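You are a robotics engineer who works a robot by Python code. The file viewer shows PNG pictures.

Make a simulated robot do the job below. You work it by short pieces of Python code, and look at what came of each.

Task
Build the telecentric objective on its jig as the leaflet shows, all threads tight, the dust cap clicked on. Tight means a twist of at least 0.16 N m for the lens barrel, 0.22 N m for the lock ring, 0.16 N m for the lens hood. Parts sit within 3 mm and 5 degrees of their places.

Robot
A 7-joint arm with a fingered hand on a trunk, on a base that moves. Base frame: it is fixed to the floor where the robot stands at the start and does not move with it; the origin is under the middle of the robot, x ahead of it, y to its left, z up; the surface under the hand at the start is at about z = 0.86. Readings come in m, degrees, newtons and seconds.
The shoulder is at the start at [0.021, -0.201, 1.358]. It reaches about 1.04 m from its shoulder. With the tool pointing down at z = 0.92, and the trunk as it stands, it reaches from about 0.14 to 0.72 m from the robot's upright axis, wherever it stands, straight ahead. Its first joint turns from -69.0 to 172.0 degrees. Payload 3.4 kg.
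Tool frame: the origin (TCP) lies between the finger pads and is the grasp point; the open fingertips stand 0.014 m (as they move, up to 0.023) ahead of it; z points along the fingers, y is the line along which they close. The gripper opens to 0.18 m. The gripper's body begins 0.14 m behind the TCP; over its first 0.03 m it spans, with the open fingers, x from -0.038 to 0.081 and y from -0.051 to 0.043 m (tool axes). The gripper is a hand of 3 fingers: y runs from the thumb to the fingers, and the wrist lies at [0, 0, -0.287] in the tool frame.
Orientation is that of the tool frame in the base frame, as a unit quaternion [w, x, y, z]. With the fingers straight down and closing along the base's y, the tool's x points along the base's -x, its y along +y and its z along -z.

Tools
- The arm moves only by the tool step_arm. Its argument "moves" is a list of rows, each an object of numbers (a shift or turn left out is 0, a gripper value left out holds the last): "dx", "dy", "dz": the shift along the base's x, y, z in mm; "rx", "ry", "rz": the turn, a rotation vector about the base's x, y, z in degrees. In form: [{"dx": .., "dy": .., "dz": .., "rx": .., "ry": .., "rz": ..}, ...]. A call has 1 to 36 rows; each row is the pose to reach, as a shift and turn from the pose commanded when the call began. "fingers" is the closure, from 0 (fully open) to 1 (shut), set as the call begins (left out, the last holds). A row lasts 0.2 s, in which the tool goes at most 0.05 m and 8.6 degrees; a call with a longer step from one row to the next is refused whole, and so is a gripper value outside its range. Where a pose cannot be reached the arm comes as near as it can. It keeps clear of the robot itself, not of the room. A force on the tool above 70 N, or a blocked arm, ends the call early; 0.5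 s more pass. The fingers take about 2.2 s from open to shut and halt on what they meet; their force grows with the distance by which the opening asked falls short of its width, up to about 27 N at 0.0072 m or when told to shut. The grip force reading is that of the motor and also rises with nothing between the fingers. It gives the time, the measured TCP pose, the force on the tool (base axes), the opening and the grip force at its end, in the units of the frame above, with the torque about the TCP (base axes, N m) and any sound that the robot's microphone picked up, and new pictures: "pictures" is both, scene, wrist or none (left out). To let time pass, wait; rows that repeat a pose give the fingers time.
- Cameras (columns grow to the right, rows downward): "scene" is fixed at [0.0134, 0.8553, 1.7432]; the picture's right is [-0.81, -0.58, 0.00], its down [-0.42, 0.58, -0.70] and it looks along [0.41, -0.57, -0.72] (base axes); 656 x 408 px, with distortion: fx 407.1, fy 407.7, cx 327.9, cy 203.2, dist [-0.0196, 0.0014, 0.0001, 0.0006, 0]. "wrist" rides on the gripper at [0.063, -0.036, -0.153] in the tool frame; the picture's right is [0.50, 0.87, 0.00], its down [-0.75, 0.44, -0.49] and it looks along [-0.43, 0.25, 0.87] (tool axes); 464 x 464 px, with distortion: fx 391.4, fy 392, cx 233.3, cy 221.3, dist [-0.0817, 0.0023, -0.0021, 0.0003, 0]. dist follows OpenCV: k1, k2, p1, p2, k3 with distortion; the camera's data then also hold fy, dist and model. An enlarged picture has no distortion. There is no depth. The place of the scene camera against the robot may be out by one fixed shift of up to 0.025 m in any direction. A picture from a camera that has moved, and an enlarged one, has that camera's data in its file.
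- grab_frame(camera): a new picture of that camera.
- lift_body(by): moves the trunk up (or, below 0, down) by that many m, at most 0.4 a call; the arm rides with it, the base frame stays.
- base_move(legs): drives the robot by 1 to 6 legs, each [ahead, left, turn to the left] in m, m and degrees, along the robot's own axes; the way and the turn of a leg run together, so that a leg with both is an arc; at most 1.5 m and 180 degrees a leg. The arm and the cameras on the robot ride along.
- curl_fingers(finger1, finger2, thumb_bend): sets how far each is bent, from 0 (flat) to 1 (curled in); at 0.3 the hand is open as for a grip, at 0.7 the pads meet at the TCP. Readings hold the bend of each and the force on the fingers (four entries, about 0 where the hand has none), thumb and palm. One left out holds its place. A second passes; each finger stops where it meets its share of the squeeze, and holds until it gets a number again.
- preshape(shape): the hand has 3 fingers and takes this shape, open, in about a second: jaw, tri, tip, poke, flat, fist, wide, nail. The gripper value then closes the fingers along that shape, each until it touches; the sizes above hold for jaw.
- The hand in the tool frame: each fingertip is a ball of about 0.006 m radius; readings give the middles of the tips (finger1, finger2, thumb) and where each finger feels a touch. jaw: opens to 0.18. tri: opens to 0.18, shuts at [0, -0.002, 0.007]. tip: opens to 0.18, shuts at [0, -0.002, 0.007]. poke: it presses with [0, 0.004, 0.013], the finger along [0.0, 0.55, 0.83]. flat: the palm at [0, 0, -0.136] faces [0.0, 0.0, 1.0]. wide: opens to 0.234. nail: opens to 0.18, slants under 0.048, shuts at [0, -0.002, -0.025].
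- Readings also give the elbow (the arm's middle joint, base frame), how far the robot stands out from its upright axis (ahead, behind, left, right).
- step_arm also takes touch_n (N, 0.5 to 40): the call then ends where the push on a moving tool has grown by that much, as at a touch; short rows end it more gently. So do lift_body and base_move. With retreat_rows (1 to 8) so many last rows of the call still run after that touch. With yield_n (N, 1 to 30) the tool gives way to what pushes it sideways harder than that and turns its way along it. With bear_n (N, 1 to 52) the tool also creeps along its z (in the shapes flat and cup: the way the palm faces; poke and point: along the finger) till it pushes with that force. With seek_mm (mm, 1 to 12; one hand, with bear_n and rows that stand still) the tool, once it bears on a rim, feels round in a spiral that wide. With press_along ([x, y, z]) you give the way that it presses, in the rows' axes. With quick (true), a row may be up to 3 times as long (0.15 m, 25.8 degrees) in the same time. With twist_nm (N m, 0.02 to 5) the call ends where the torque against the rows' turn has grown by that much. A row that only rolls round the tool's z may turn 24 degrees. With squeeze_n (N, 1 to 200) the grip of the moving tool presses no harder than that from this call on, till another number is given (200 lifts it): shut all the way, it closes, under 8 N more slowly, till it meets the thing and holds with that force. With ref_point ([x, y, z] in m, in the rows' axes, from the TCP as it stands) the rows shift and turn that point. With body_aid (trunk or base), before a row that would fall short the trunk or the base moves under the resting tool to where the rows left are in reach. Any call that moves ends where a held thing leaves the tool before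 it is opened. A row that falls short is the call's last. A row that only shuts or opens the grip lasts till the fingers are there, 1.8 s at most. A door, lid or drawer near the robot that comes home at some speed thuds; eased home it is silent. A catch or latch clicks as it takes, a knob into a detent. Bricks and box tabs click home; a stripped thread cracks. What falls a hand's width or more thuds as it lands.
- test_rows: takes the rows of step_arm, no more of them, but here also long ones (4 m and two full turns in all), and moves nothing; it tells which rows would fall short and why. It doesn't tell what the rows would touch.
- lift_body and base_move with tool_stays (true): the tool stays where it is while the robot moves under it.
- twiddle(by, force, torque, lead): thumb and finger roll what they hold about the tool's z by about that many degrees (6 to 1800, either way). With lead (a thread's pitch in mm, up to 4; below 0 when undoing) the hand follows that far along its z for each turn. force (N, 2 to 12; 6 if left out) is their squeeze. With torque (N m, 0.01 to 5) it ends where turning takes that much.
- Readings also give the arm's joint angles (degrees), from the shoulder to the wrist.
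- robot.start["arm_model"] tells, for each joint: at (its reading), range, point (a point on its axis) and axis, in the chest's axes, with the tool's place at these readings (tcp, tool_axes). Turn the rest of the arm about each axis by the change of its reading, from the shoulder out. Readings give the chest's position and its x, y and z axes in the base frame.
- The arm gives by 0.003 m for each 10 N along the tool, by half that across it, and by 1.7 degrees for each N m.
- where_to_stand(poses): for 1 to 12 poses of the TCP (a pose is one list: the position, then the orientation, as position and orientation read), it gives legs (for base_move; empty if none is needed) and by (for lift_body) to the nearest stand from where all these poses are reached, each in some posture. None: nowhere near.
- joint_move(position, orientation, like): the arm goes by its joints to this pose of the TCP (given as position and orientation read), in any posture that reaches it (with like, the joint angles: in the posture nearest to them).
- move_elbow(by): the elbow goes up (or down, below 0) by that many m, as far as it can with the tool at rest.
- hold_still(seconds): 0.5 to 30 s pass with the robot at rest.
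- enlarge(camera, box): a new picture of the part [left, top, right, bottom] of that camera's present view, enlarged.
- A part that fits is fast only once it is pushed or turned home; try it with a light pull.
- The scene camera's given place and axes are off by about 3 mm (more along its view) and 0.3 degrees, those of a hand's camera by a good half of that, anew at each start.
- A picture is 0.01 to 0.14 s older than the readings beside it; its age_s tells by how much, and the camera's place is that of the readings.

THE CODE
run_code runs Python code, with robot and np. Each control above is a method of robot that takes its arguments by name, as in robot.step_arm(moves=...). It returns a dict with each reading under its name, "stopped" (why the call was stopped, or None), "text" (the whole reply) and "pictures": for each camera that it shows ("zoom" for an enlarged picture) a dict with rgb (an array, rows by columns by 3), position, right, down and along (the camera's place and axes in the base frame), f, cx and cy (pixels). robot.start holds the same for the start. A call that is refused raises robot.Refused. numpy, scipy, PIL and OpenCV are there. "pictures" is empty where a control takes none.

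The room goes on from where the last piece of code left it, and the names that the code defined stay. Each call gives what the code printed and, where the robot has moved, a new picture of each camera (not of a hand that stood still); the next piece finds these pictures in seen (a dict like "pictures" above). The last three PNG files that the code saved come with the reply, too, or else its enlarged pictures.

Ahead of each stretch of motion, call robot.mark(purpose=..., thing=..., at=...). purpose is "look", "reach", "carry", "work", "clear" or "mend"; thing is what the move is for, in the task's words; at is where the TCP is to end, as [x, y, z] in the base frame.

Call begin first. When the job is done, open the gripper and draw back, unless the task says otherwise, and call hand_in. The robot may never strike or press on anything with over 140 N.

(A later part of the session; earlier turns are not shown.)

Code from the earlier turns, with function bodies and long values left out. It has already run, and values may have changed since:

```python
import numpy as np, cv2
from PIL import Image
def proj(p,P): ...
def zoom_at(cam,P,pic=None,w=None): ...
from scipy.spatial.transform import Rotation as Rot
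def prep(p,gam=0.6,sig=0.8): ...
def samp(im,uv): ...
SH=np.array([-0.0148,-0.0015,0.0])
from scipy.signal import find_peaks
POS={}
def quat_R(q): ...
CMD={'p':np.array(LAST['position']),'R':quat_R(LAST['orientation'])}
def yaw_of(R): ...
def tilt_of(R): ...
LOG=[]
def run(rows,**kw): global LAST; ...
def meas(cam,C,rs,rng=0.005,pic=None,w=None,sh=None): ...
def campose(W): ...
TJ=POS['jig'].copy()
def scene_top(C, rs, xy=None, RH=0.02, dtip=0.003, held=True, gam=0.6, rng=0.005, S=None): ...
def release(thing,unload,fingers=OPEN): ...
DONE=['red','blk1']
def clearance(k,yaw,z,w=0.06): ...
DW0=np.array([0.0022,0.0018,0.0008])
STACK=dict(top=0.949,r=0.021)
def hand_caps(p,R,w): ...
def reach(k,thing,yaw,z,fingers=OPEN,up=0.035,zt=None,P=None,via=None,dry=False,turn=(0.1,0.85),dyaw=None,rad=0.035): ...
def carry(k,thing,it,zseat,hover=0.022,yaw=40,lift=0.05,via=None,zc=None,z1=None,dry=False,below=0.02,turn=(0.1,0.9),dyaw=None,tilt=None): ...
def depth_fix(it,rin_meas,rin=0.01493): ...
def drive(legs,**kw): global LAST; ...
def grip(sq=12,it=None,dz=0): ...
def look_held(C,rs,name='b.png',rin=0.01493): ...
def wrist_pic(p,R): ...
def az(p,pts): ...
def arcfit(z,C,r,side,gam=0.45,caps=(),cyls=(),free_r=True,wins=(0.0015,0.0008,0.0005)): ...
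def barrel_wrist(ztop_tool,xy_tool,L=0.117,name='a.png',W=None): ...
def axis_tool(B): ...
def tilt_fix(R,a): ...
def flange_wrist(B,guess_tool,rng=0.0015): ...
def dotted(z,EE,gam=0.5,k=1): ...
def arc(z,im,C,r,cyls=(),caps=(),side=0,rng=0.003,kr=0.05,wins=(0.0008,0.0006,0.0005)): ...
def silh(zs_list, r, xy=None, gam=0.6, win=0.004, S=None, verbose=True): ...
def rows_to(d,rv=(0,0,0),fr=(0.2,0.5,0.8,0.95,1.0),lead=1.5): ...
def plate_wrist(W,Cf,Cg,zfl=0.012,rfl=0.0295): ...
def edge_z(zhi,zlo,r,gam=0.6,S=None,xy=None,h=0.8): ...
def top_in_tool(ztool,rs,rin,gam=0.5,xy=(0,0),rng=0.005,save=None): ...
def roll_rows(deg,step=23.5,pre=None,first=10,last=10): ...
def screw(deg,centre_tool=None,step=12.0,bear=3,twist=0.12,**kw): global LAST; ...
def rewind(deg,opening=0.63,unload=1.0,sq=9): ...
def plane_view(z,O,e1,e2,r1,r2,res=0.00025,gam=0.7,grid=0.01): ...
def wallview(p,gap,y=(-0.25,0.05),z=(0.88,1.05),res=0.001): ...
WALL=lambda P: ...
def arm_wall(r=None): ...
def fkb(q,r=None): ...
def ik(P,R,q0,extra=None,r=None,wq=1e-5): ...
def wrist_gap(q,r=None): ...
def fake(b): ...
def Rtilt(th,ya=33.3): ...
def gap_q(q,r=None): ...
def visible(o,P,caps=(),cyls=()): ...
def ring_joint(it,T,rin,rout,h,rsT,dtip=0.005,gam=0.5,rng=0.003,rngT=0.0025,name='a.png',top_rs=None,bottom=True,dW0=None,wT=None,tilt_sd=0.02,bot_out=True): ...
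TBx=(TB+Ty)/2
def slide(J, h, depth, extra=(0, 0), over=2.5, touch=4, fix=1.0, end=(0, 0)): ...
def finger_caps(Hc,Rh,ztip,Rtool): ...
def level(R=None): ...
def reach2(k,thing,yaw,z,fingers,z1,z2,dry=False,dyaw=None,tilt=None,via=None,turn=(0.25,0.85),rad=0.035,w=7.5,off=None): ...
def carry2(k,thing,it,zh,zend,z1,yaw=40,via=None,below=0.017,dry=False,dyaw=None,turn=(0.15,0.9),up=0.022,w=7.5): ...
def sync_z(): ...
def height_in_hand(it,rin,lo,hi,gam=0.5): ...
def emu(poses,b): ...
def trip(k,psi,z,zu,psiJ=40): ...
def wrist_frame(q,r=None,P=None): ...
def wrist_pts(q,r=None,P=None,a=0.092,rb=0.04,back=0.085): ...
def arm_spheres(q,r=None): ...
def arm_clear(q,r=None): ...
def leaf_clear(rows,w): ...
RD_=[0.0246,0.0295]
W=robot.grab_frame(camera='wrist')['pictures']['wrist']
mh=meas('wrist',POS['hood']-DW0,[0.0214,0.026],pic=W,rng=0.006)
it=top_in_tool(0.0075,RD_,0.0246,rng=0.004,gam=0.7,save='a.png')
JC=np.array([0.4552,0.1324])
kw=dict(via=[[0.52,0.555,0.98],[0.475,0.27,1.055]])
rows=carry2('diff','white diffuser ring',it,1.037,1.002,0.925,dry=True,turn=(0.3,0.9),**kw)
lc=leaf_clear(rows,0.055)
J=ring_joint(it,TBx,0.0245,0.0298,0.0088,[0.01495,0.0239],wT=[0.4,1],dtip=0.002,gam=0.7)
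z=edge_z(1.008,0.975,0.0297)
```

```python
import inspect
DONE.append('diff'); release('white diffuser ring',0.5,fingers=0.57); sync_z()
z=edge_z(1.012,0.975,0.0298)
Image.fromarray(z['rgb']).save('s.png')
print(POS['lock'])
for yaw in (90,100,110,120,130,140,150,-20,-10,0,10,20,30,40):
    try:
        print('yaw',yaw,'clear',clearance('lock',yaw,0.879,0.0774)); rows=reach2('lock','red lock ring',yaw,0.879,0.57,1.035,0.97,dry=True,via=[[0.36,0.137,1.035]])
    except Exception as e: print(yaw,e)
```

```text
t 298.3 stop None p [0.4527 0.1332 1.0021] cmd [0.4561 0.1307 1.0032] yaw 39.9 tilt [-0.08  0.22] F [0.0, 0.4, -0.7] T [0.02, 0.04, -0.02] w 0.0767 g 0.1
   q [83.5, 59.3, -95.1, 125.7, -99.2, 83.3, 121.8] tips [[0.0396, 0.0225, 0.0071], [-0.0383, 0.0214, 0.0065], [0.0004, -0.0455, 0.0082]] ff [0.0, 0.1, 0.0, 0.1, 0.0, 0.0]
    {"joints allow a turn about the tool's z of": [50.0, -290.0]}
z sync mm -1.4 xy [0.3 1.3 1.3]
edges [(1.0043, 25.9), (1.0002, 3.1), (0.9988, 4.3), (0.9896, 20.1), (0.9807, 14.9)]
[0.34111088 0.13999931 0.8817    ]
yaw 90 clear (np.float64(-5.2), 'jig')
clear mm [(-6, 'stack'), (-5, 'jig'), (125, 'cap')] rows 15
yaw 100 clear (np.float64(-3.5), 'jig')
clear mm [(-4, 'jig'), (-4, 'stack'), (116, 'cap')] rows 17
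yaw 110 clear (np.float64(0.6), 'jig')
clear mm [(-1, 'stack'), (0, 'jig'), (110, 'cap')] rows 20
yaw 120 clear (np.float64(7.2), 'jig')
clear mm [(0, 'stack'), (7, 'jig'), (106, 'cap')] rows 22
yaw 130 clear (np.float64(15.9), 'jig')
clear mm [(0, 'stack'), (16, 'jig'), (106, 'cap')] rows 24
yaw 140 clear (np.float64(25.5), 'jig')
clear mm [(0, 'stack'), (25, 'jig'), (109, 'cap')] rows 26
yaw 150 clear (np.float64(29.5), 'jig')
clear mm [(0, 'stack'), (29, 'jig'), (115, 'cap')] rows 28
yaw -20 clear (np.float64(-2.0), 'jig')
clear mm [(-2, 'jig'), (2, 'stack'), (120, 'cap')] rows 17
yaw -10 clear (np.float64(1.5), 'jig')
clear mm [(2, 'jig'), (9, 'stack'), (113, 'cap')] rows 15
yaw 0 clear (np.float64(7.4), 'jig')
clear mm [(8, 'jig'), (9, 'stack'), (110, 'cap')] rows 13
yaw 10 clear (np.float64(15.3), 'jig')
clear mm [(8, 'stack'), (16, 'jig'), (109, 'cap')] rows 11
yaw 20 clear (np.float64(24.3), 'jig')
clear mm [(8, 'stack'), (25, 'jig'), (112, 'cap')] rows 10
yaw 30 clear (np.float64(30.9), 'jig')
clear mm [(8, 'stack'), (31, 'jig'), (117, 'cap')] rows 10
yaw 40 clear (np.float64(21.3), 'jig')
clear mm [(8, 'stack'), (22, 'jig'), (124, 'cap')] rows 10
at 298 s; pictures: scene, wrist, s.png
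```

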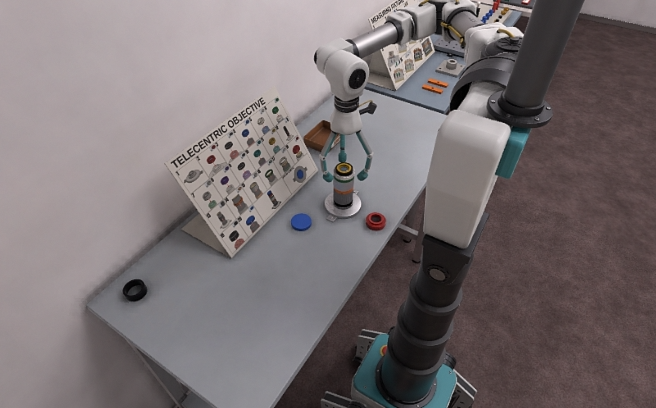

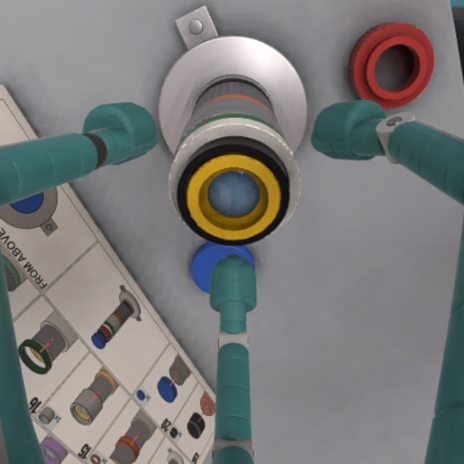

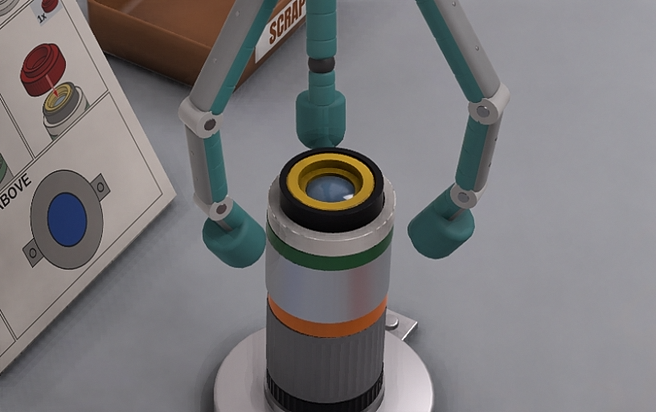

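```python
a=robot.enlarge(camera='wrist',box=[335,10,455,130])['pictures']['zoom']['rgb']
b=robot.enlarge(camera='wrist',box=[70,280,230,440])['pictures']['zoom']['rgb']
c=robot.enlarge(camera='scene',box=[345,200,410,241])['pictures']['zoom']['rgb']
d=robot.enlarge(camera='scene',box=[215,135,324,203])['pictures']['zoom']['rgb']
e=robot.enlarge(camera='scene',box=[195,192,304,260])['pictures']['zoom']['rgb']
Image.fromarray(np.hstack([a,np.rot90(b,2)])).save('a.png');Image.fromarray(np.vstack([d,e])).save('b.png');Image.fromarray(c).save('s.png')
STACK['top']=1.0095
def stack_clear(rows,w,top=1.0095,r=0.030):
    best={}
    for a in rows:
        p=CMD['p']+np.array([a['dx'],a['dy'],a['dz']])/1000+[0.0027,0.0032,0.0];R=Rot.from_rotvec([a['rx'],a['ry'],a['rz']],degrees=True)*CMD['R']
        for i,(A,B,rr) in enumerate(hand_caps(p,R,w)):
            Q=A+np.outer(np.linspace(0,1,7),B-A);d=np.hypot(np.maximum(np.linalg.norm(Q[:,:2]-TJ[:2],axis=1)-r,0),np.maximum(Q[:,2]-top,0)).min()-rr
            nm='cam' if i==10 else 'body' if i==9 else 'f%d'%(i//3);best[nm]=min(best.get(nm,9),d)
    return {k:round(float(v)*1000) for k,v in best.items()}
for yaw in (145,150):
    rows=reach2('lock','red lock ring',yaw,0.89,0.57,1.06,0.99,dry=True,via=[[0.35,0.137,1.055]],turn=(0.12,0.8));print(stack_clear(rows,0.0774),leaf_clear(rows,0.0774))
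```

```text
clear mm [(22, 'stack'), (32, 'jig'), (114, 'cap')] rows 25
{'f0': 8, 'f1': 7, 'f2': 10, 'body': 55, 'cam': 24} {'f0': 228, 'f1': 170, 'f2': 160, 'body': 247, 'cam': 237}
clear mm [(25, 'stack'), (31, 'jig'), (117, 'cap')] rows 26
{'f0': 8, 'f1': 7, 'f2': 10, 'body': 55, 'cam': 24} {'f0': 223, 'f1': 170, 'f2': 159, 'body': 247, 'cam': 237}
at 298 s; pictures: scene, wrist, a.png, b.png, s.png
```

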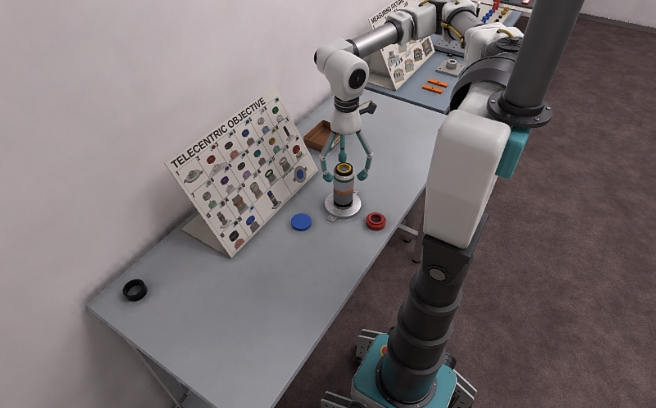

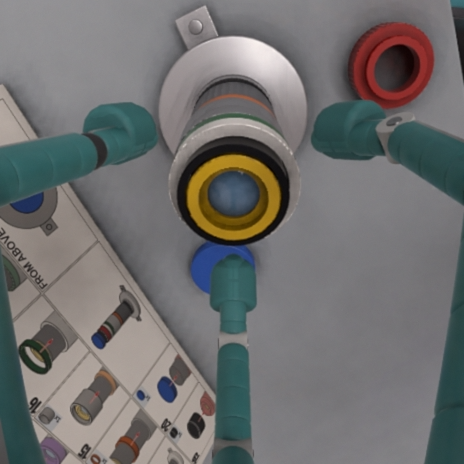

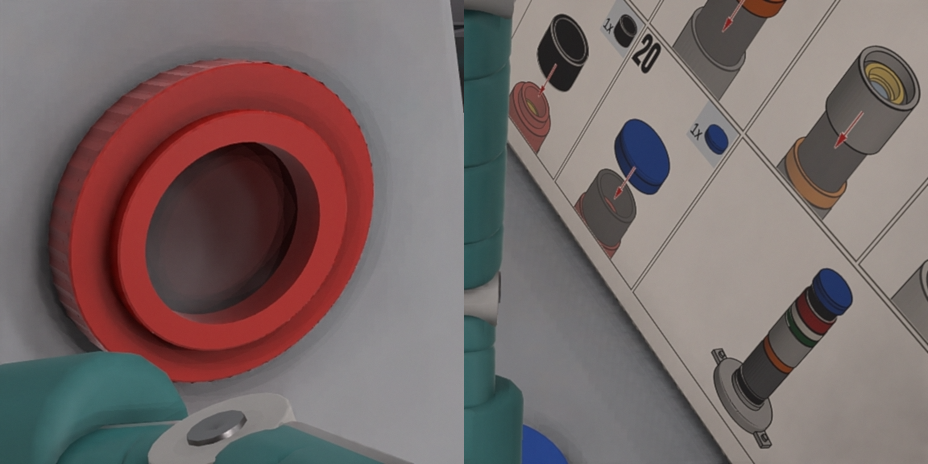

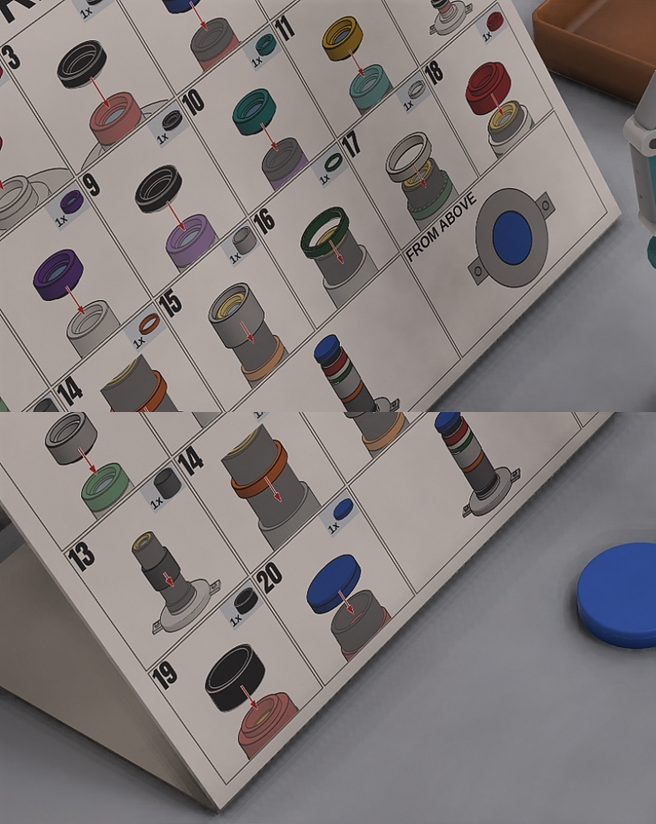

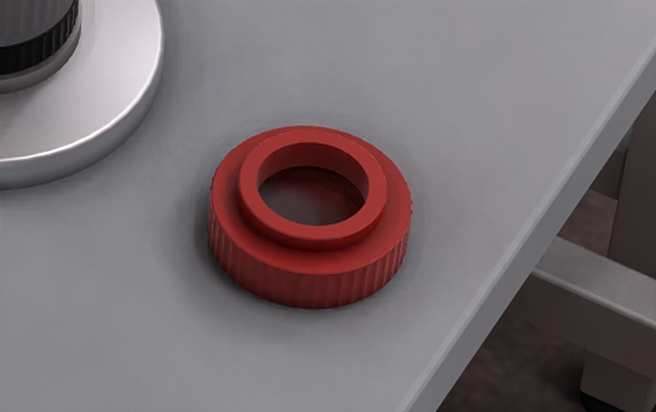

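```python
r=reach2('lock','red lock ring',150,0.8780,0.57,1.06,0.99,via=[[0.35,0.137,1.055]],turn=(0.12,0.8),tilt=level())
it=top_in_tool(-0.0025,[0.0159,0.021],0.0159,save='a.png')
```

```text
clear mm [(14, 'stack'), (29, 'jig'), (114, 'cap')] rows 26
t 303.8 stop None p [0.3393 0.1412 0.8806] cmd [0.3394 0.1384 0.878 ] yaw 149.8 tilt [-0.05  0.25] F [-0.7, 0.8, -0.7] T [0.01, 0.01, 0.03] w 0.0767 g 0.1
   q [74.0, 54.8, -111.6, 134.7, -122.3, 73.2, 31.4] tips [[0.0396, 0.0225, 0.0071], [-0.0383, 0.0214, 0.0065], [0.0004, -0.0455, 0.0082]] ff [0.0, 0.0, 0.0, 0.1, 0.0, 0.0]
    {"joints allow a turn about the tool's z of": [150.0, -220.0]}
top in tool [ 0.0008  0.0038 -0.0007] [15.9  20.66] [158, 145]
at 304 s; pictures: scene, wrist, a.png
```

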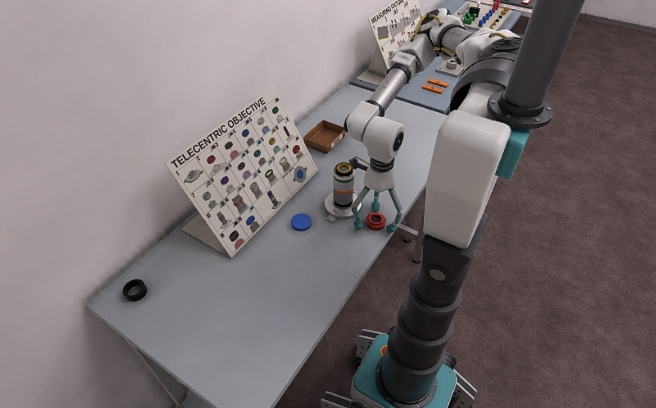

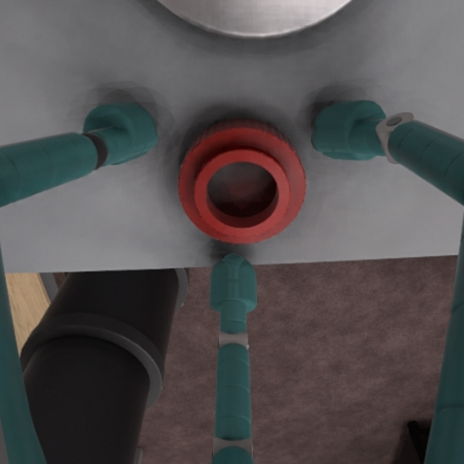

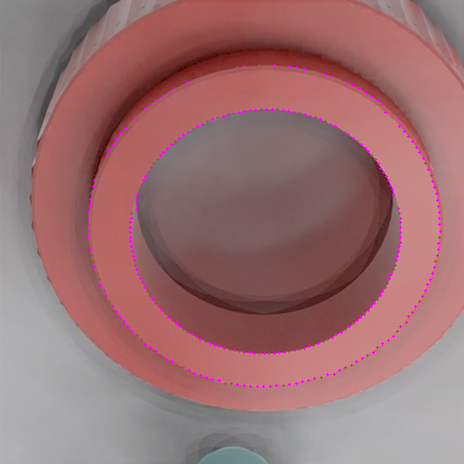

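```python
r=grip(10,it,dz=-1.5)
it=top_in_tool(-0.002,[0.0159,0.0207],0.0159,save='a.png')
print(height_in_hand(it,0.0159,0.006,0.022))
for dy in (130,):
    rows=carry2('lock','red lock ring',it,1.046,1.022,1.045,yaw=280,dyaw=dy,dry=True,below=0.02,turn=(0.2,0.92));print(stack_clear(rows,0.058),leaf_clear(rows,0.058))
    for a in rows[::2]: print((CMD['p']+np.array([a['dx'],a['dy'],a['dz']])/1000).round(3),round(a['rz']))
```

```text
t 305.4 stop None p [0.3376 0.1387 0.8784] cmd [0.3394 0.1362 0.8765] yaw 149.8 tilt [-0.05  0.25] F [0.3, 0.7, 0.5] T [-0.02, -0.03, 0.03] w 0.0514 g 10.2
   q [73.9, 55.3, -111.8, 134.7, -122.6, 72.9, 31.1] tips [[0.0281, 0.0162, 0.0068], [-0.0285, 0.0158, 0.0068], [-0.0001, -0.0308, 0.0072]] ff [9.1, 9.1, 0.1, 0.0, 8.6, 0.0]
    {'mean force': [0.13, -0.04, 0.09], 'touch': [[0.0244, 0.015, 0.0069], [-0.0251, 0.0145, 0.0081], [-0.0003, -0.0269, 0.0063]], "joints allow a turn about the tool's z of": [150.0, -220.0]}
top in tool [-0.0005  0.0013 -0.0022] [15.9  20.62] [158, 135]
height 0.01
0.009999999999999993
clear mm [(13, 'stack'), (31, 'jig'), (125, 'cap')] rows 28
{'f0': 21, 'f1': 21, 'f2': 21, 'body': 49, 'cam': 14} {'f0': 196, 'f1': 188, 'f2': 223, 'body': 270, 'cam': 232}
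[0.339 0.136 0.879] 0
[0.339 0.136 0.896] 0
[0.339 0.136 0.92 ] 0
[0.339 0.136 0.943] 6
[0.339 0.136 0.967] 21
[0.339 0.136 0.991] 35
[0.34  0.136 1.014] 50
[0.347 0.136 1.036] 65
[0.365 0.135 1.05 ] 80
[0.388 0.135 1.055] 94
[0.411 0.134 1.059] 109
[0.434 0.133 1.063] 124
[0.453 0.133 1.058] 130
[0.454 0.133 1.047] 130
at 305 s; pictures: scene, wrist, a.png
```

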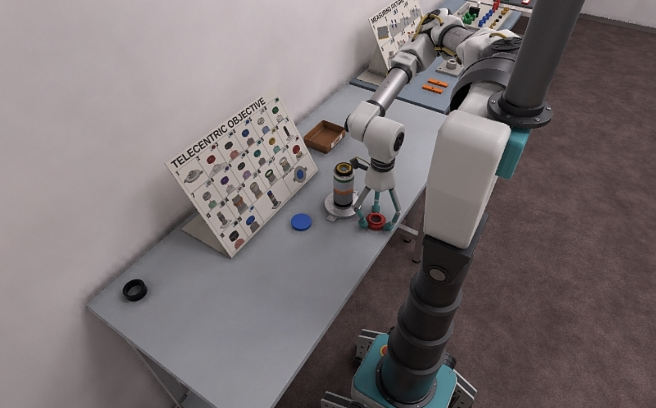

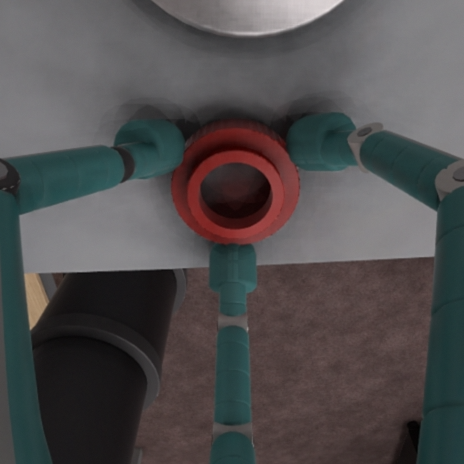

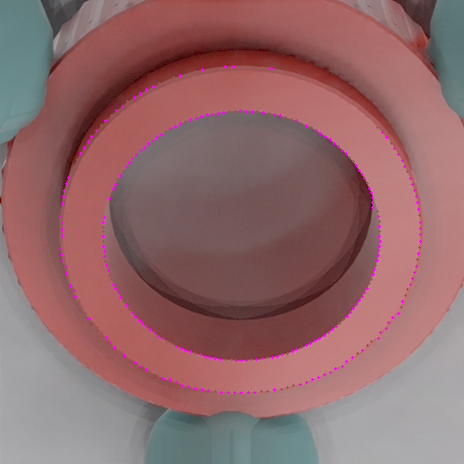

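```python
r=carry2('lock','red lock ring',it,1.050,1.022,1.058,yaw=280,dyaw=130,below=0.02,turn=(0.2,0.92),up=0.018)
it=top_in_tool(-0.002,[0.0159,0.0206],0.0159)
z=zoom_at('scene',np.r_[TJ[:2],1.025]-SH);Image.fromarray(z['rgb']).save('s.png')
W=robot.grab_frame(camera='wrist')['pictures']['wrist'];z=zoom_at('wrist',np.r_[JC,1.035],W,190);Image.fromarray(z['rgb']).save('b.png')
```

```text
clear mm [(13, 'stack'), (31, 'jig'), (125, 'cap')] rows 28
Traceback (most recent call last):
  File "code127", line 1, in <module>
    r=carry2('lock','red lock ring',it,1.050,1.022,1.058,yaw=280,dyaw=130,below=0.02,turn=(0.2,0.92),up=0.018)
  File "code100", line 5, in carry2
    return go([[p[0],p[1],z1]]+(via or [])+[[xy[0],xy[1],zh+up],[xy[0],xy[1],zh]],yaw=yaw,dyaw=dyaw,turn=turn,rad=0.035,opening=2*RAD[k]-0.004,skip=(k,),held=(RAD[k],below),dry=dry,w=w)
  File "code41", line 39, in go
    else: raise RuntimeError(t['text'])
          ^^^^^^^^^^^^^^^^^^^^^^^^^^^^^
RuntimeError: would fall short: row 14, 15 (row 14: joint 3, 4 at its end (1 is at the shoulder); short by 0.007 m and 4.0 degrees; another posture of the arm reaches the last pose; with body_aid the robot looks for a place from which the rows are in reach)
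fingertips at the last pose, as now bent (base frame): [[0.464, 0.165, 1.045], [0.474, 0.11, 1.045], [0.423, 0.13, 1.045]]
at 305 s; pictures: scene, wrist
```

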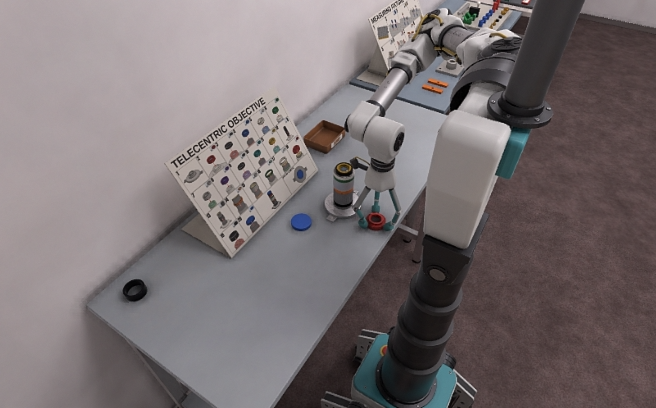

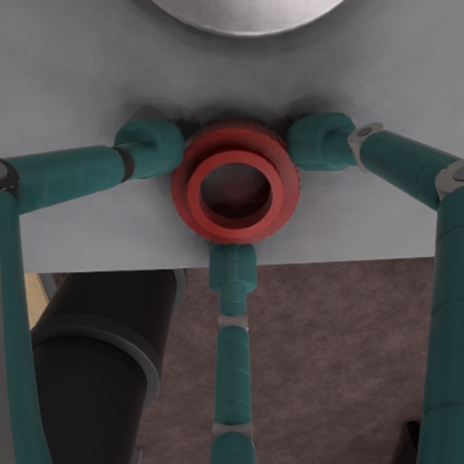

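```python
for xv,yv,zv in ((0.355,0.13,1.05),(0.362,0.125,1.052),(0.365,0.11,1.05)):
    rows=carry2('lock','red lock ring',it,1.050,1.022,0.93,yaw=280,dyaw=130,below=0.02,turn=(0.2,0.92),up=0.018,via=[[xv,yv,zv]],dry=True);print(xv,yv,zv,stack_clear(rows,0.058))
```

```text
clear mm [(13, 'stack'), (31, 'jig'), (125, 'cap')] rows 28
0.355 0.13 1.05 {'f0': 12, 'f1': 25, 'f2': 25, 'body': 49, 'cam': 13}
clear mm [(11, 'stack'), (31, 'jig'), (125, 'cap')] rows 28
0.362 0.125 1.052 {'f0': 9, 'f1': 25, 'f2': 25, 'body': 49, 'cam': 13}
clear mm [(11, 'stack'), (31, 'jig'), (125, 'cap')] rows 28
0.365 0.11 1.05 {'f0': 9, 'f1': 25, 'f2': 25, 'body': 49, 'cam': 13}
at 305 s; pictures: scene, wrist
```

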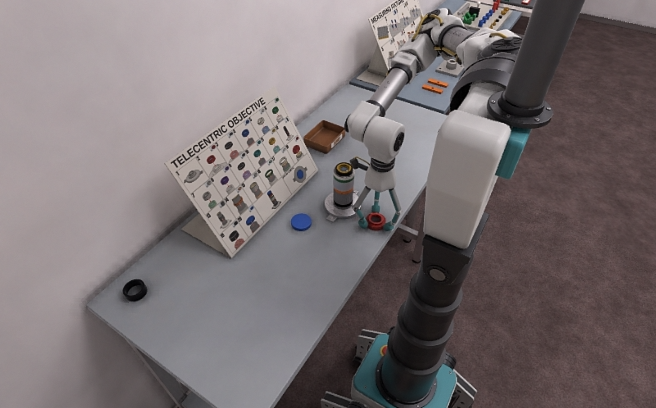

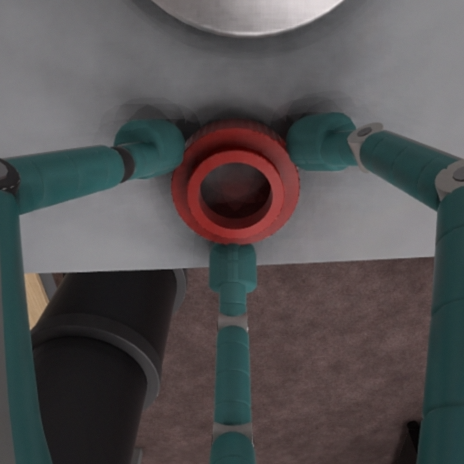

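```python
import io,contextlib
best=None
for xv,yv,zv in ((0.355,0.13,1.05),(0.35,0.12,1.05),(0.345,0.105,1.05),(0.35,0.11,1.055)):
  for tn in ((0.2,0.92),(0.3,0.95)):
    f=io.StringIO()
    with contextlib.redirect_stdout(f): rows=carry2('lock','red lock ring',it,1.050,1.022,0.93,yaw=280,dyaw=130,below=0.02,turn=tn,up=0.018,via=[[xv,yv,zv]],dry=True)
    ok='fall short' not in f.getvalue();c=stack_clear(rows,0.058);m=min(c['f0'],c['f1'],c['f2']);print(xv,yv,zv,tn,ok,c,len(rows))
    if ok and (best is None or m>best[0]+2): best=(m,[xv,yv,zv],tn)
print(best)
r=carry2('lock','red lock ring',it,1.050,1.022,0.93,yaw=280,dyaw=130,below=0.02,turn=best[2],up=0.018,via=[best[1]])
it=top_in_tool(-0.002,[0.0159,0.0206],0.0159)
z=zoom_at('scene',np.r_[TJ[:2],1.025]-SH);Image.fromarray(z['rgb']).save('s.png')
W=robot.grab_frame(camera='wrist')['pictures']['wrist'];z=zoom_at('wrist',np.r_[JC,1.035],W,190);Image.fromarray(z['rgb']).save('b.png')
```

```text
0.355 0.13 1.05 (0.2, 0.92) True {'f0': 12, 'f1': 25, 'f2': 25, 'body': 49, 'cam': 13} 28
0.355 0.13 1.05 (0.3, 0.95) True {'f0': 18, 'f1': 25, 'f2': 25, 'body': 49, 'cam': 13} 31
0.35 0.12 1.05 (0.2, 0.92) True {'f0': 17, 'f1': 25, 'f2': 25, 'body': 49, 'cam': 13} 28
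0.35 0.12 1.05 (0.3, 0.95) True {'f0': 24, 'f1': 25, 'f2': 25, 'body': 49, 'cam': 13} 31
0.345 0.105 1.05 (0.2, 0.92) True {'f0': 24, 'f1': 25, 'f2': 25, 'body': 49, 'cam': 14} 28
0.345 0.105 1.05 (0.3, 0.95) False {'f0': 25, 'f1': 25, 'f2': 25, 'body': 49, 'cam': 13} 31
0.35 0.11 1.055 (0.2, 0.92) True {'f0': 20, 'f1': 25, 'f2': 25, 'body': 49, 'cam': 14} 28
0.35 0.11 1.055 (0.3, 0.95) True {'f0': 25, 'f1': 25, 'f2': 25, 'body': 49, 'cam': 13} 31
(24, [0.35, 0.12, 1.05], (0.3, 0.95))
clear mm [(13, 'stack'), (31, 'jig'), (125, 'cap')] rows 31
t 312.1 stop None p [0.4536 0.135  1.0506] cmd [0.4539 0.1326 1.05  ] yaw -80.2 tilt [0.07 0.09] F [-0.6, -0.6, -0.5] T [-0.03, 0.02, 0.02] w 0.0516 g 10.3
   q [96.6, 58.9, -102.4, 127.0, -91.6, 82.7, -117.3] tips [[0.0281, 0.0162, 0.0068], [-0.0279, 0.0169, 0.0077], [0.0001, -0.0299, 0.0066]] ff [10.3, 9.9, 0.1, 0.1, 7.7, 0.0]
    {'touch': [[0.0245, 0.0151, 0.0072], [-0.0251, 0.0153, 0.0075], [-0.0001, -0.0272, 0.0074]], "joints allow a turn about the tool's z of": [290.0, -50.0]}
top in tool [-0.0003  0.0019 -0.0021] [15.9  20.86] [157, 156]
at 312 s; pictures: scene, wrist, s.png, b.png
```

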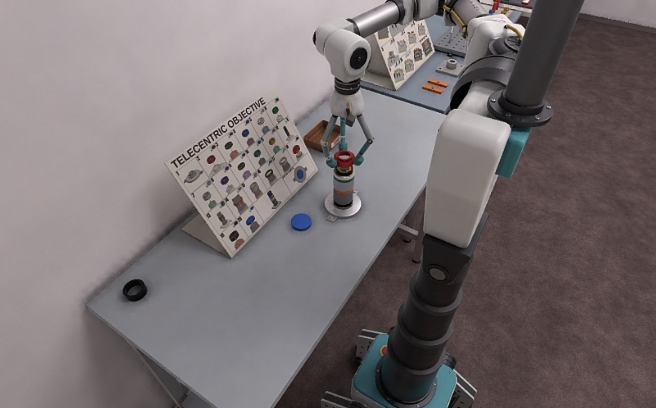

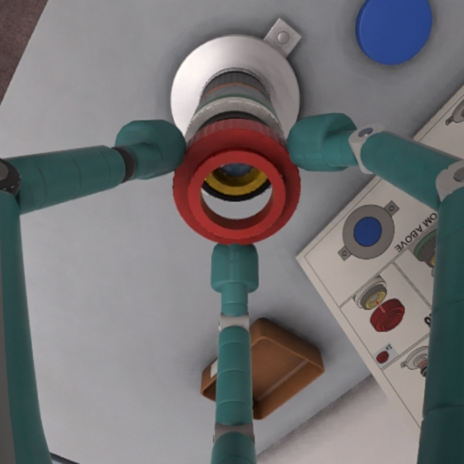

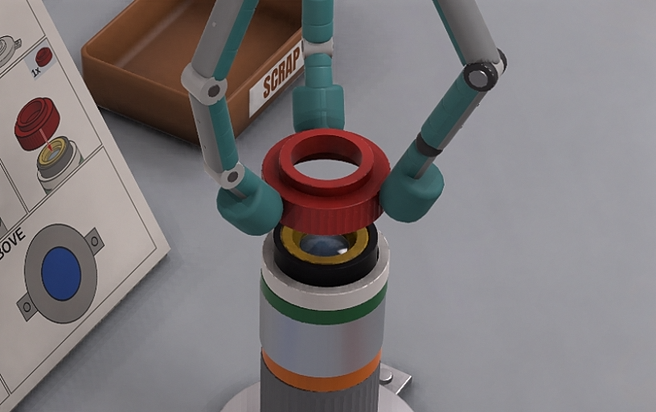

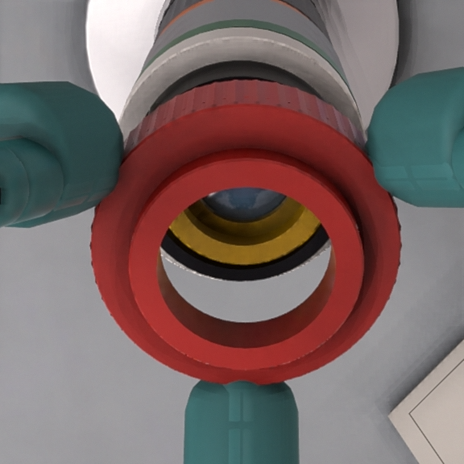

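```python
J=ring_joint(it,TBx,0.0159,0.0288,0.010,[0.01495,0.0239],wT=[0.4,1],dtip=0.012,top_rs=[0.0159,0.0208],bot_out=False)
S=robot.grab_frame(camera='scene')['pictures']['scene']
Q=scene_top(J['H'],[0.0159,0.0208],RH=0.029,dtip=0.012,S=S)
z=edge_z(J['H'][2]-0.002,J['H'][2]-0.028,0.0288,S=S,xy=J['H'][:2]);print(J['H'])
```

```text
top-target [-0.65  1.73 46.97] mouth-target [-0.7   1.71 36.97] tilt [0.28 0.11] dW [1.3 2.8 2. ] res 0.034
   r [('H', -0.01, np.float64(16.0)), ('H', 0, np.float64(15.9)), ('H', 0, np.float64(20.92)), ('T', 0, np.float64(14.58)), ('T', 0, np.float64(23.74))] n [156, 156, 158, 125, 48, 76, 70] in tool [-0.0004  0.0019 -0.002 ] hand tilt [-0.06  0.17]
scene: top on axis at z=1.0545, sideways -0.96 mm, r [15.85 21.01], n [157, 130]
edges [(1.0512, 3.2), (1.05, 4.9), (1.035, 8.1)]
[0.45763064 0.13758794 1.05594426]
at 312 s; pictures: a.png, s.png
```

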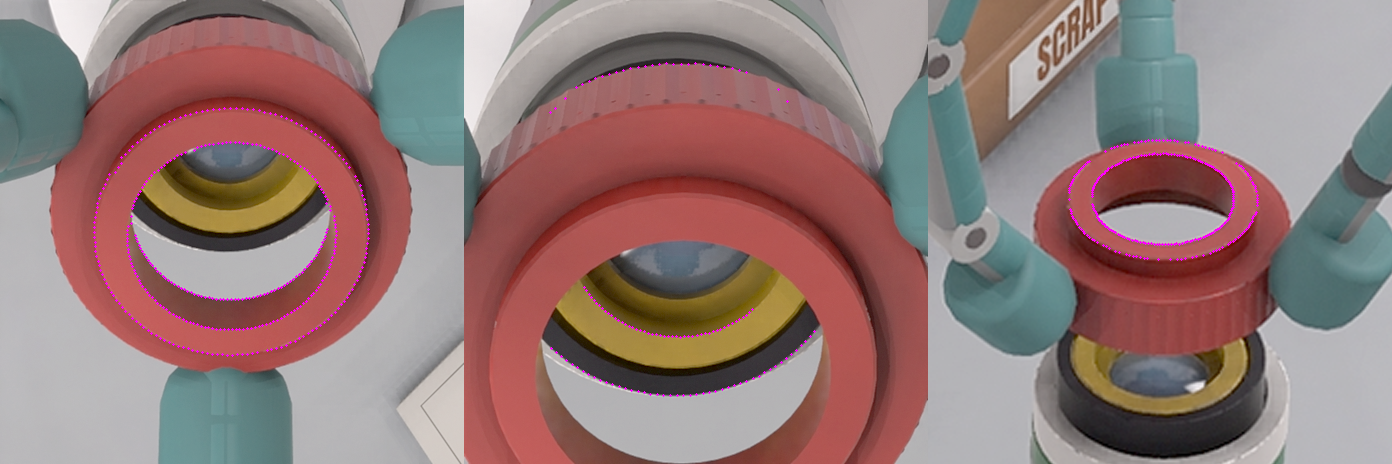

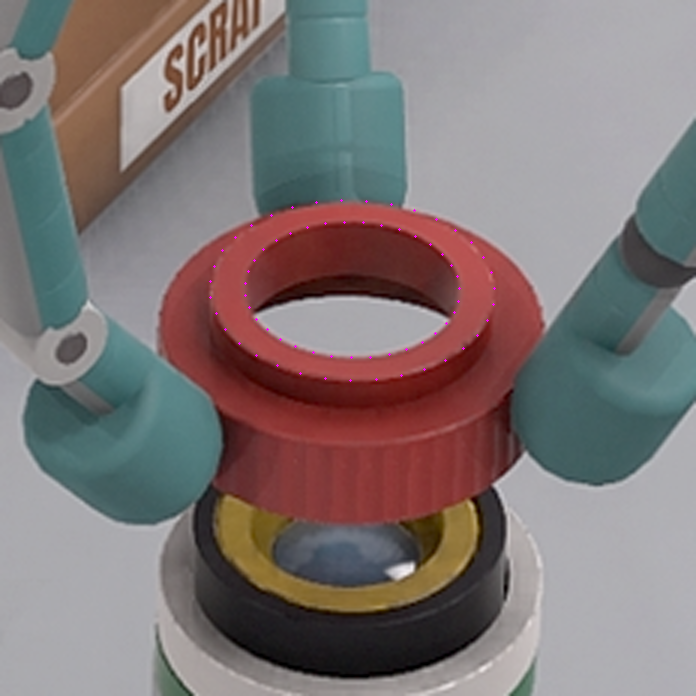

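```python
W=robot.grab_frame(camera='wrist')['pictures']['wrist'];pc,Rt=campose(W);oW=np.array(W['position']);print(pc,oW,tilt_of(Rt))
# radial profile through the middle of the wrist picture, mapped to the plane z
Tw=TBx-DW0
zT=zoom_at('wrist',Tw,W,170);im=prep(zT,0.6)
a0=np.arctan2(oW[1]-Tw[1],oW[0]-Tw[0])
for nm,zz,th,rr in (('near z1.009',Tw[2],a0+np.linspace(-0.3,0.3,30),np.arange(0.020,0.03,0.00005)),('near z0.999',Tw[2]-0.010,a0+np.linspace(-0.3,0.3,30),np.arange(0.020,0.034,0.00005)),('far z1.009',Tw[2],a0+np.pi+np.linspace(-0.3,0.3,30),np.arange(0.011,0.027,0.00005))):
    V=np.array([samp(im,proj(zT,np.stack([Tw[0]+r_*np.cos(th),Tw[1]+r_*np.sin(th),np.full(30,zz)],1))) for r_ in rr])
    G=np.median(np.linalg.norm(np.gradient(V,axis=0),axis=-1),axis=1);pk,_=find_peaks(G,prominence=0.3);print(nm,[(round(rr[i]*1000,2),round(float(G[i]),1)) for i in pk])
Image.fromarray((255*(zT['rgb']/255)**0.6).astype(np.uint8)).resize((928,928),Image.BICUBIC).save('a.png')
print(pc+Rt.apply(it)-Tw)
```

```text
[0.45442064 0.13484291 1.05188648] [0.4079 0.1902 1.2051] [-0.05801299  0.17145367]
near z1.009 [(np.float64(22.55), 14.5), (np.float64(23.2), 9.1), (np.float64(25.0), 1.9), (np.float64(26.5), 13.2), (np.float64(27.75), 1.2)]
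near z0.999 [(np.float64(20.7), 8.6), (np.float64(22.5), 1.7), (np.float64(24.1), 12.5), (np.float64(25.1), 1.1), (np.float64(28.75), 3.0), (np.float64(29.3), 3.7), (np.float64(31.05), 10.7), (np.float64(32.7), 4.9)]
far z1.009 [(np.float64(13.3), 1.1), (np.float64(14.1), 1.6), (np.float64(15.25), 9.5), (np.float64(20.15), 13.7), (np.float64(21.35), 5.3), (np.float64(24.35), 18.1)]
[0.00024944 0.00076412 0.04583248]
at 312 s; pictures: a.png
```

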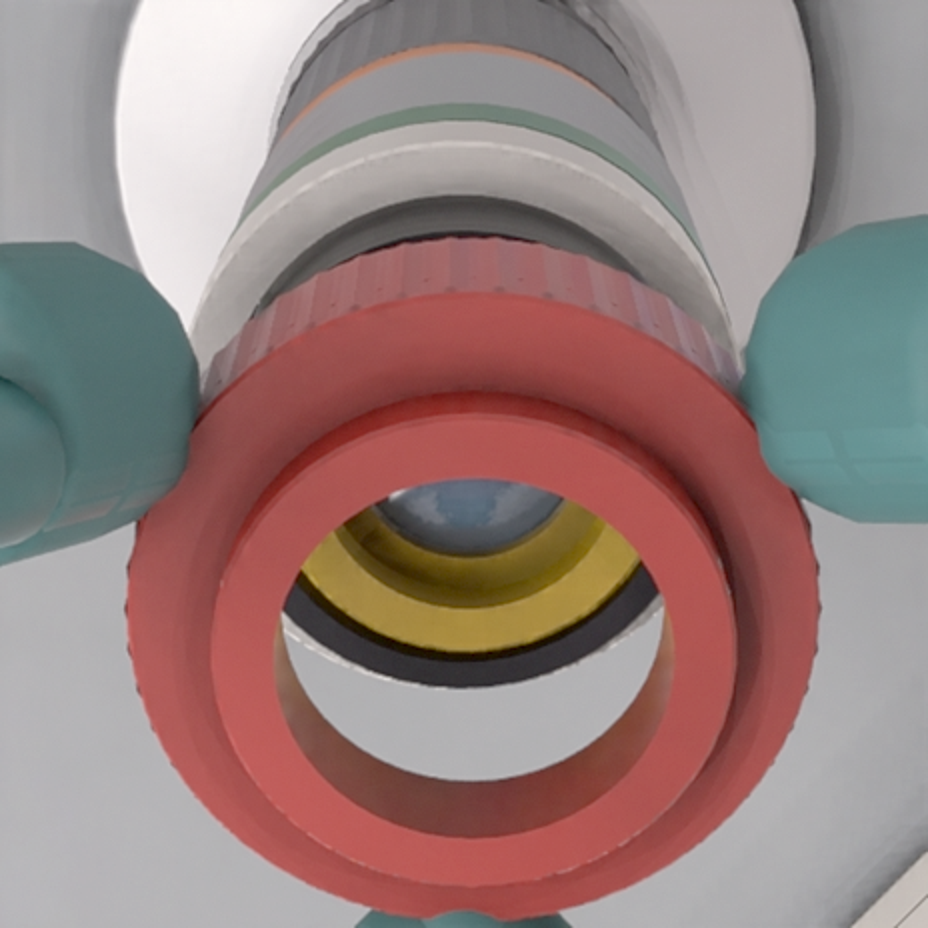

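```python
J2=dict(J);J2['H']=TBx+np.array([-0.00022,0.00115,0.0463]);J2['M']=J2['H']-[0,0,0.0209];J2['mouth']=J2['M']-TBx;J2['tilt']=np.array([0.15,0.1])
r=slide(J2,0.0209,10,over=1.5,touch=3)
sync_z()
it=top_in_tool(-0.002,[0.0159,0.0208],0.0159)
S=robot.grab_frame(camera='scene')['pictures']['scene']
Q=scene_top(np.r_[TBx[:2],CMD['p'][2]+0.0045],[0.0159,0.0208],RH=0.029,dtip=0.012,S=S,xy=TBx)
z=edge_z(1.03,0.985,0.0288,S=S)
W=robot.grab_frame(camera='wrist')['pictures']['wrist'];z=zoom_at('wrist',np.r_[JC,1.015],W,170);Image.fromarray(z['rgb']).save('b.png')
```

```text
t 314.7 stop stopped in row 10: the force on the tool changed by as much as was asked; the commanded pose now lies on the row's line, as far along as the tool got p [0.4522 0.1338 1.0201] cmd [0.4522 0.1338 1.0201] yaw -80.2 tilt [0.07 0.09] F [-2.3, -0.1, 0.9] T [-0.02, -0.02, -0.01] w 0.0513 g 9.7
   q [95.5, 58.4, -105.8, 126.3, -94.6, 79.5, -117.1] tips [[0.0281, 0.0162, 0.0068], [-0.0279, 0.0169, 0.0077], [0.0001, -0.0299, 0.0066]] ff [10.3, 10.2, 0.0, 0.1, 8.0, 0.0]
    {'touch': [[0.0238, 0.0153, 0.007], [-0.0255, 0.0152, 0.0068], [-0.0004, -0.027, 0.0062]], "joints allow a turn about the tool's z of": [290.0, -50.0], 'stopped in row 10': "the force on the tool changed by as much as was asked; the commanded pose now lies on the row's line, as far along as the tool got"}
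went 30.5 of 35.4
z sync mm -0.4 xy [0.5 1.8 1.5]
top in tool [-0.0003  0.0016 -0.0025] [15.9  20.85] [158, 158]
scene: top on axis at z=1.0241, sideways 0.28 mm, r [15.87 21.1 ], n [156, 129]
edges [(1.0257, 3.2), (1.0193, 3.3), (1.0181, 4.1), (1.0032, 6.2), (0.999, 17.5), (0.9887, 21.5)]
at 315 s; pictures: scene, wrist, s.png, b.png
```

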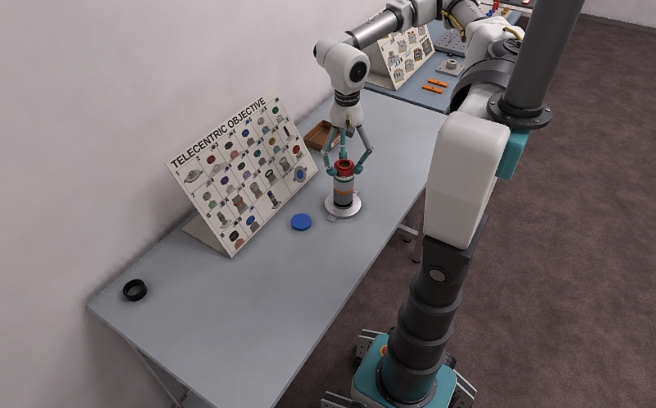

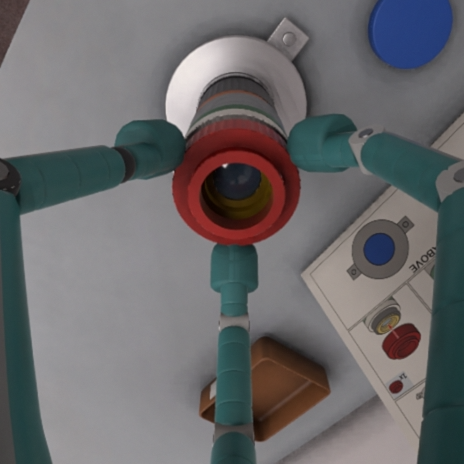

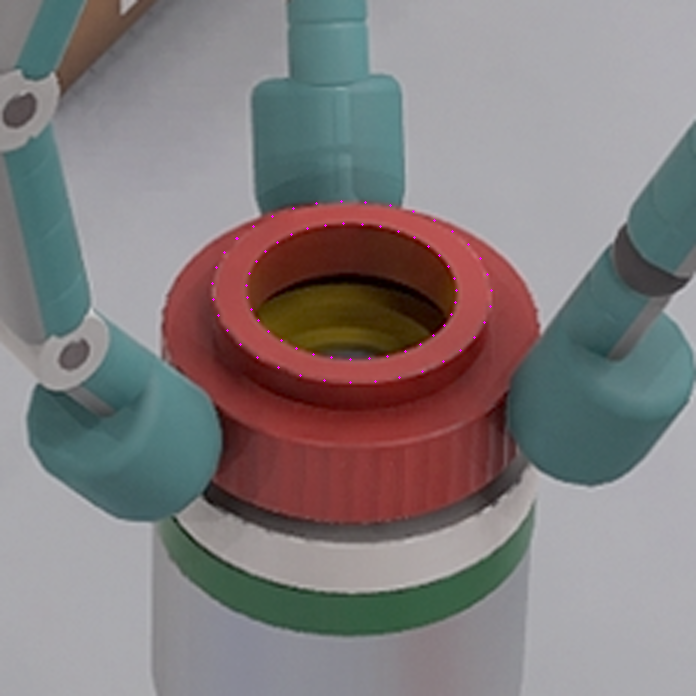

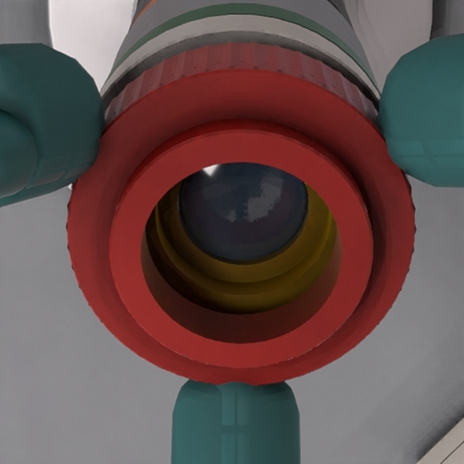

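```python
import linecache
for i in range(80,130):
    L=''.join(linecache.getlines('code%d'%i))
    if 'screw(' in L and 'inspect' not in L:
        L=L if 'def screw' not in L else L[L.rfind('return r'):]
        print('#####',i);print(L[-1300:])
for l in LOG:
    if 195<l['t']<262: print(l['t'],l['position'],round(yaw_of(quat_R(l['orientation']))),l['wrist_force'],l['torque'],l['gripper_width'],l['finger forces'],(l['stopped'] or '')[:40])
```

```text
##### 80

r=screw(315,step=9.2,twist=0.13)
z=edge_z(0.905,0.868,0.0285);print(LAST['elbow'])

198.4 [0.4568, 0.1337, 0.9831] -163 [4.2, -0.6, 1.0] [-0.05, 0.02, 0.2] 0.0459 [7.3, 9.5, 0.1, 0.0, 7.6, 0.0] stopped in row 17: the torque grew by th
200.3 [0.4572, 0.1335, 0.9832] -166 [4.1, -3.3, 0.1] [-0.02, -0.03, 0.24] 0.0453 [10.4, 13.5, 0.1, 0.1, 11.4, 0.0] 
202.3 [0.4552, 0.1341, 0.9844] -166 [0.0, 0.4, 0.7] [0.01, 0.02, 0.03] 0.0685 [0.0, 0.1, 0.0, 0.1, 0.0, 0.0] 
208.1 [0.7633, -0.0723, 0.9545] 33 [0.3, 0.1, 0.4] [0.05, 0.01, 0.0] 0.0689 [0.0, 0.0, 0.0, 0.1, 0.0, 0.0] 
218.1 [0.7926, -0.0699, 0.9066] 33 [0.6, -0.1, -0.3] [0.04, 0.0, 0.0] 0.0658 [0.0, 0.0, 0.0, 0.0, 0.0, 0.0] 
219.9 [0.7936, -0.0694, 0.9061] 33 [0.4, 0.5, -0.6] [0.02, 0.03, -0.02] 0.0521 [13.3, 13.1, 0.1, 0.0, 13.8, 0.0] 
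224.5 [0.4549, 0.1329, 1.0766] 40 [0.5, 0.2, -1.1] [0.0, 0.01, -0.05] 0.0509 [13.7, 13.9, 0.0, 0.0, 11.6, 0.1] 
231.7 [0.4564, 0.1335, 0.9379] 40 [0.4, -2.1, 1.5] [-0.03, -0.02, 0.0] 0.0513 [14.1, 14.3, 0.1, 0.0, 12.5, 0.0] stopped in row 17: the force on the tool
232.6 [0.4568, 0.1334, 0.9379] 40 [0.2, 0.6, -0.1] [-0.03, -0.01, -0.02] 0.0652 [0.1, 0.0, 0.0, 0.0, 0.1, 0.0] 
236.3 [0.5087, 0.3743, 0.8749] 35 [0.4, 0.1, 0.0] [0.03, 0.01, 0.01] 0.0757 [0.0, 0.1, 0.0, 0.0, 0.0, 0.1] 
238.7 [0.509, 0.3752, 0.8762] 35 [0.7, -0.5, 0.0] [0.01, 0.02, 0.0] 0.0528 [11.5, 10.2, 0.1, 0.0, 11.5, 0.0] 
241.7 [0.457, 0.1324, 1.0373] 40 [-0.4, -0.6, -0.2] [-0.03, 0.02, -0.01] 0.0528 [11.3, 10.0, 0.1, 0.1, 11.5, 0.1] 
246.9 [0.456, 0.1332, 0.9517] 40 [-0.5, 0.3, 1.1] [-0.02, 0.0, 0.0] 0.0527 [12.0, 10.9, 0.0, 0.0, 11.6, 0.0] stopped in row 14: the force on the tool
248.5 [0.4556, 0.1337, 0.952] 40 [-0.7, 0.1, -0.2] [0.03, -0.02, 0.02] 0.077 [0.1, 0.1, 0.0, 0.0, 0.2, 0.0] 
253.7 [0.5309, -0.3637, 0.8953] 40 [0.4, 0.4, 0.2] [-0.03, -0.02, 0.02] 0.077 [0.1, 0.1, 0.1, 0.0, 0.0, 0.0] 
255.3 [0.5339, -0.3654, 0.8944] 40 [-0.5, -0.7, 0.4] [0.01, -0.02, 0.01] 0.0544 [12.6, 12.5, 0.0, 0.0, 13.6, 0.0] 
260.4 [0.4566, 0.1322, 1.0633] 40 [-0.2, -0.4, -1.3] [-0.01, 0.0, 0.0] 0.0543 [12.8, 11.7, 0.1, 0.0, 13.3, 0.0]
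at 315 s; pictures: none, as the robot has not moved
```

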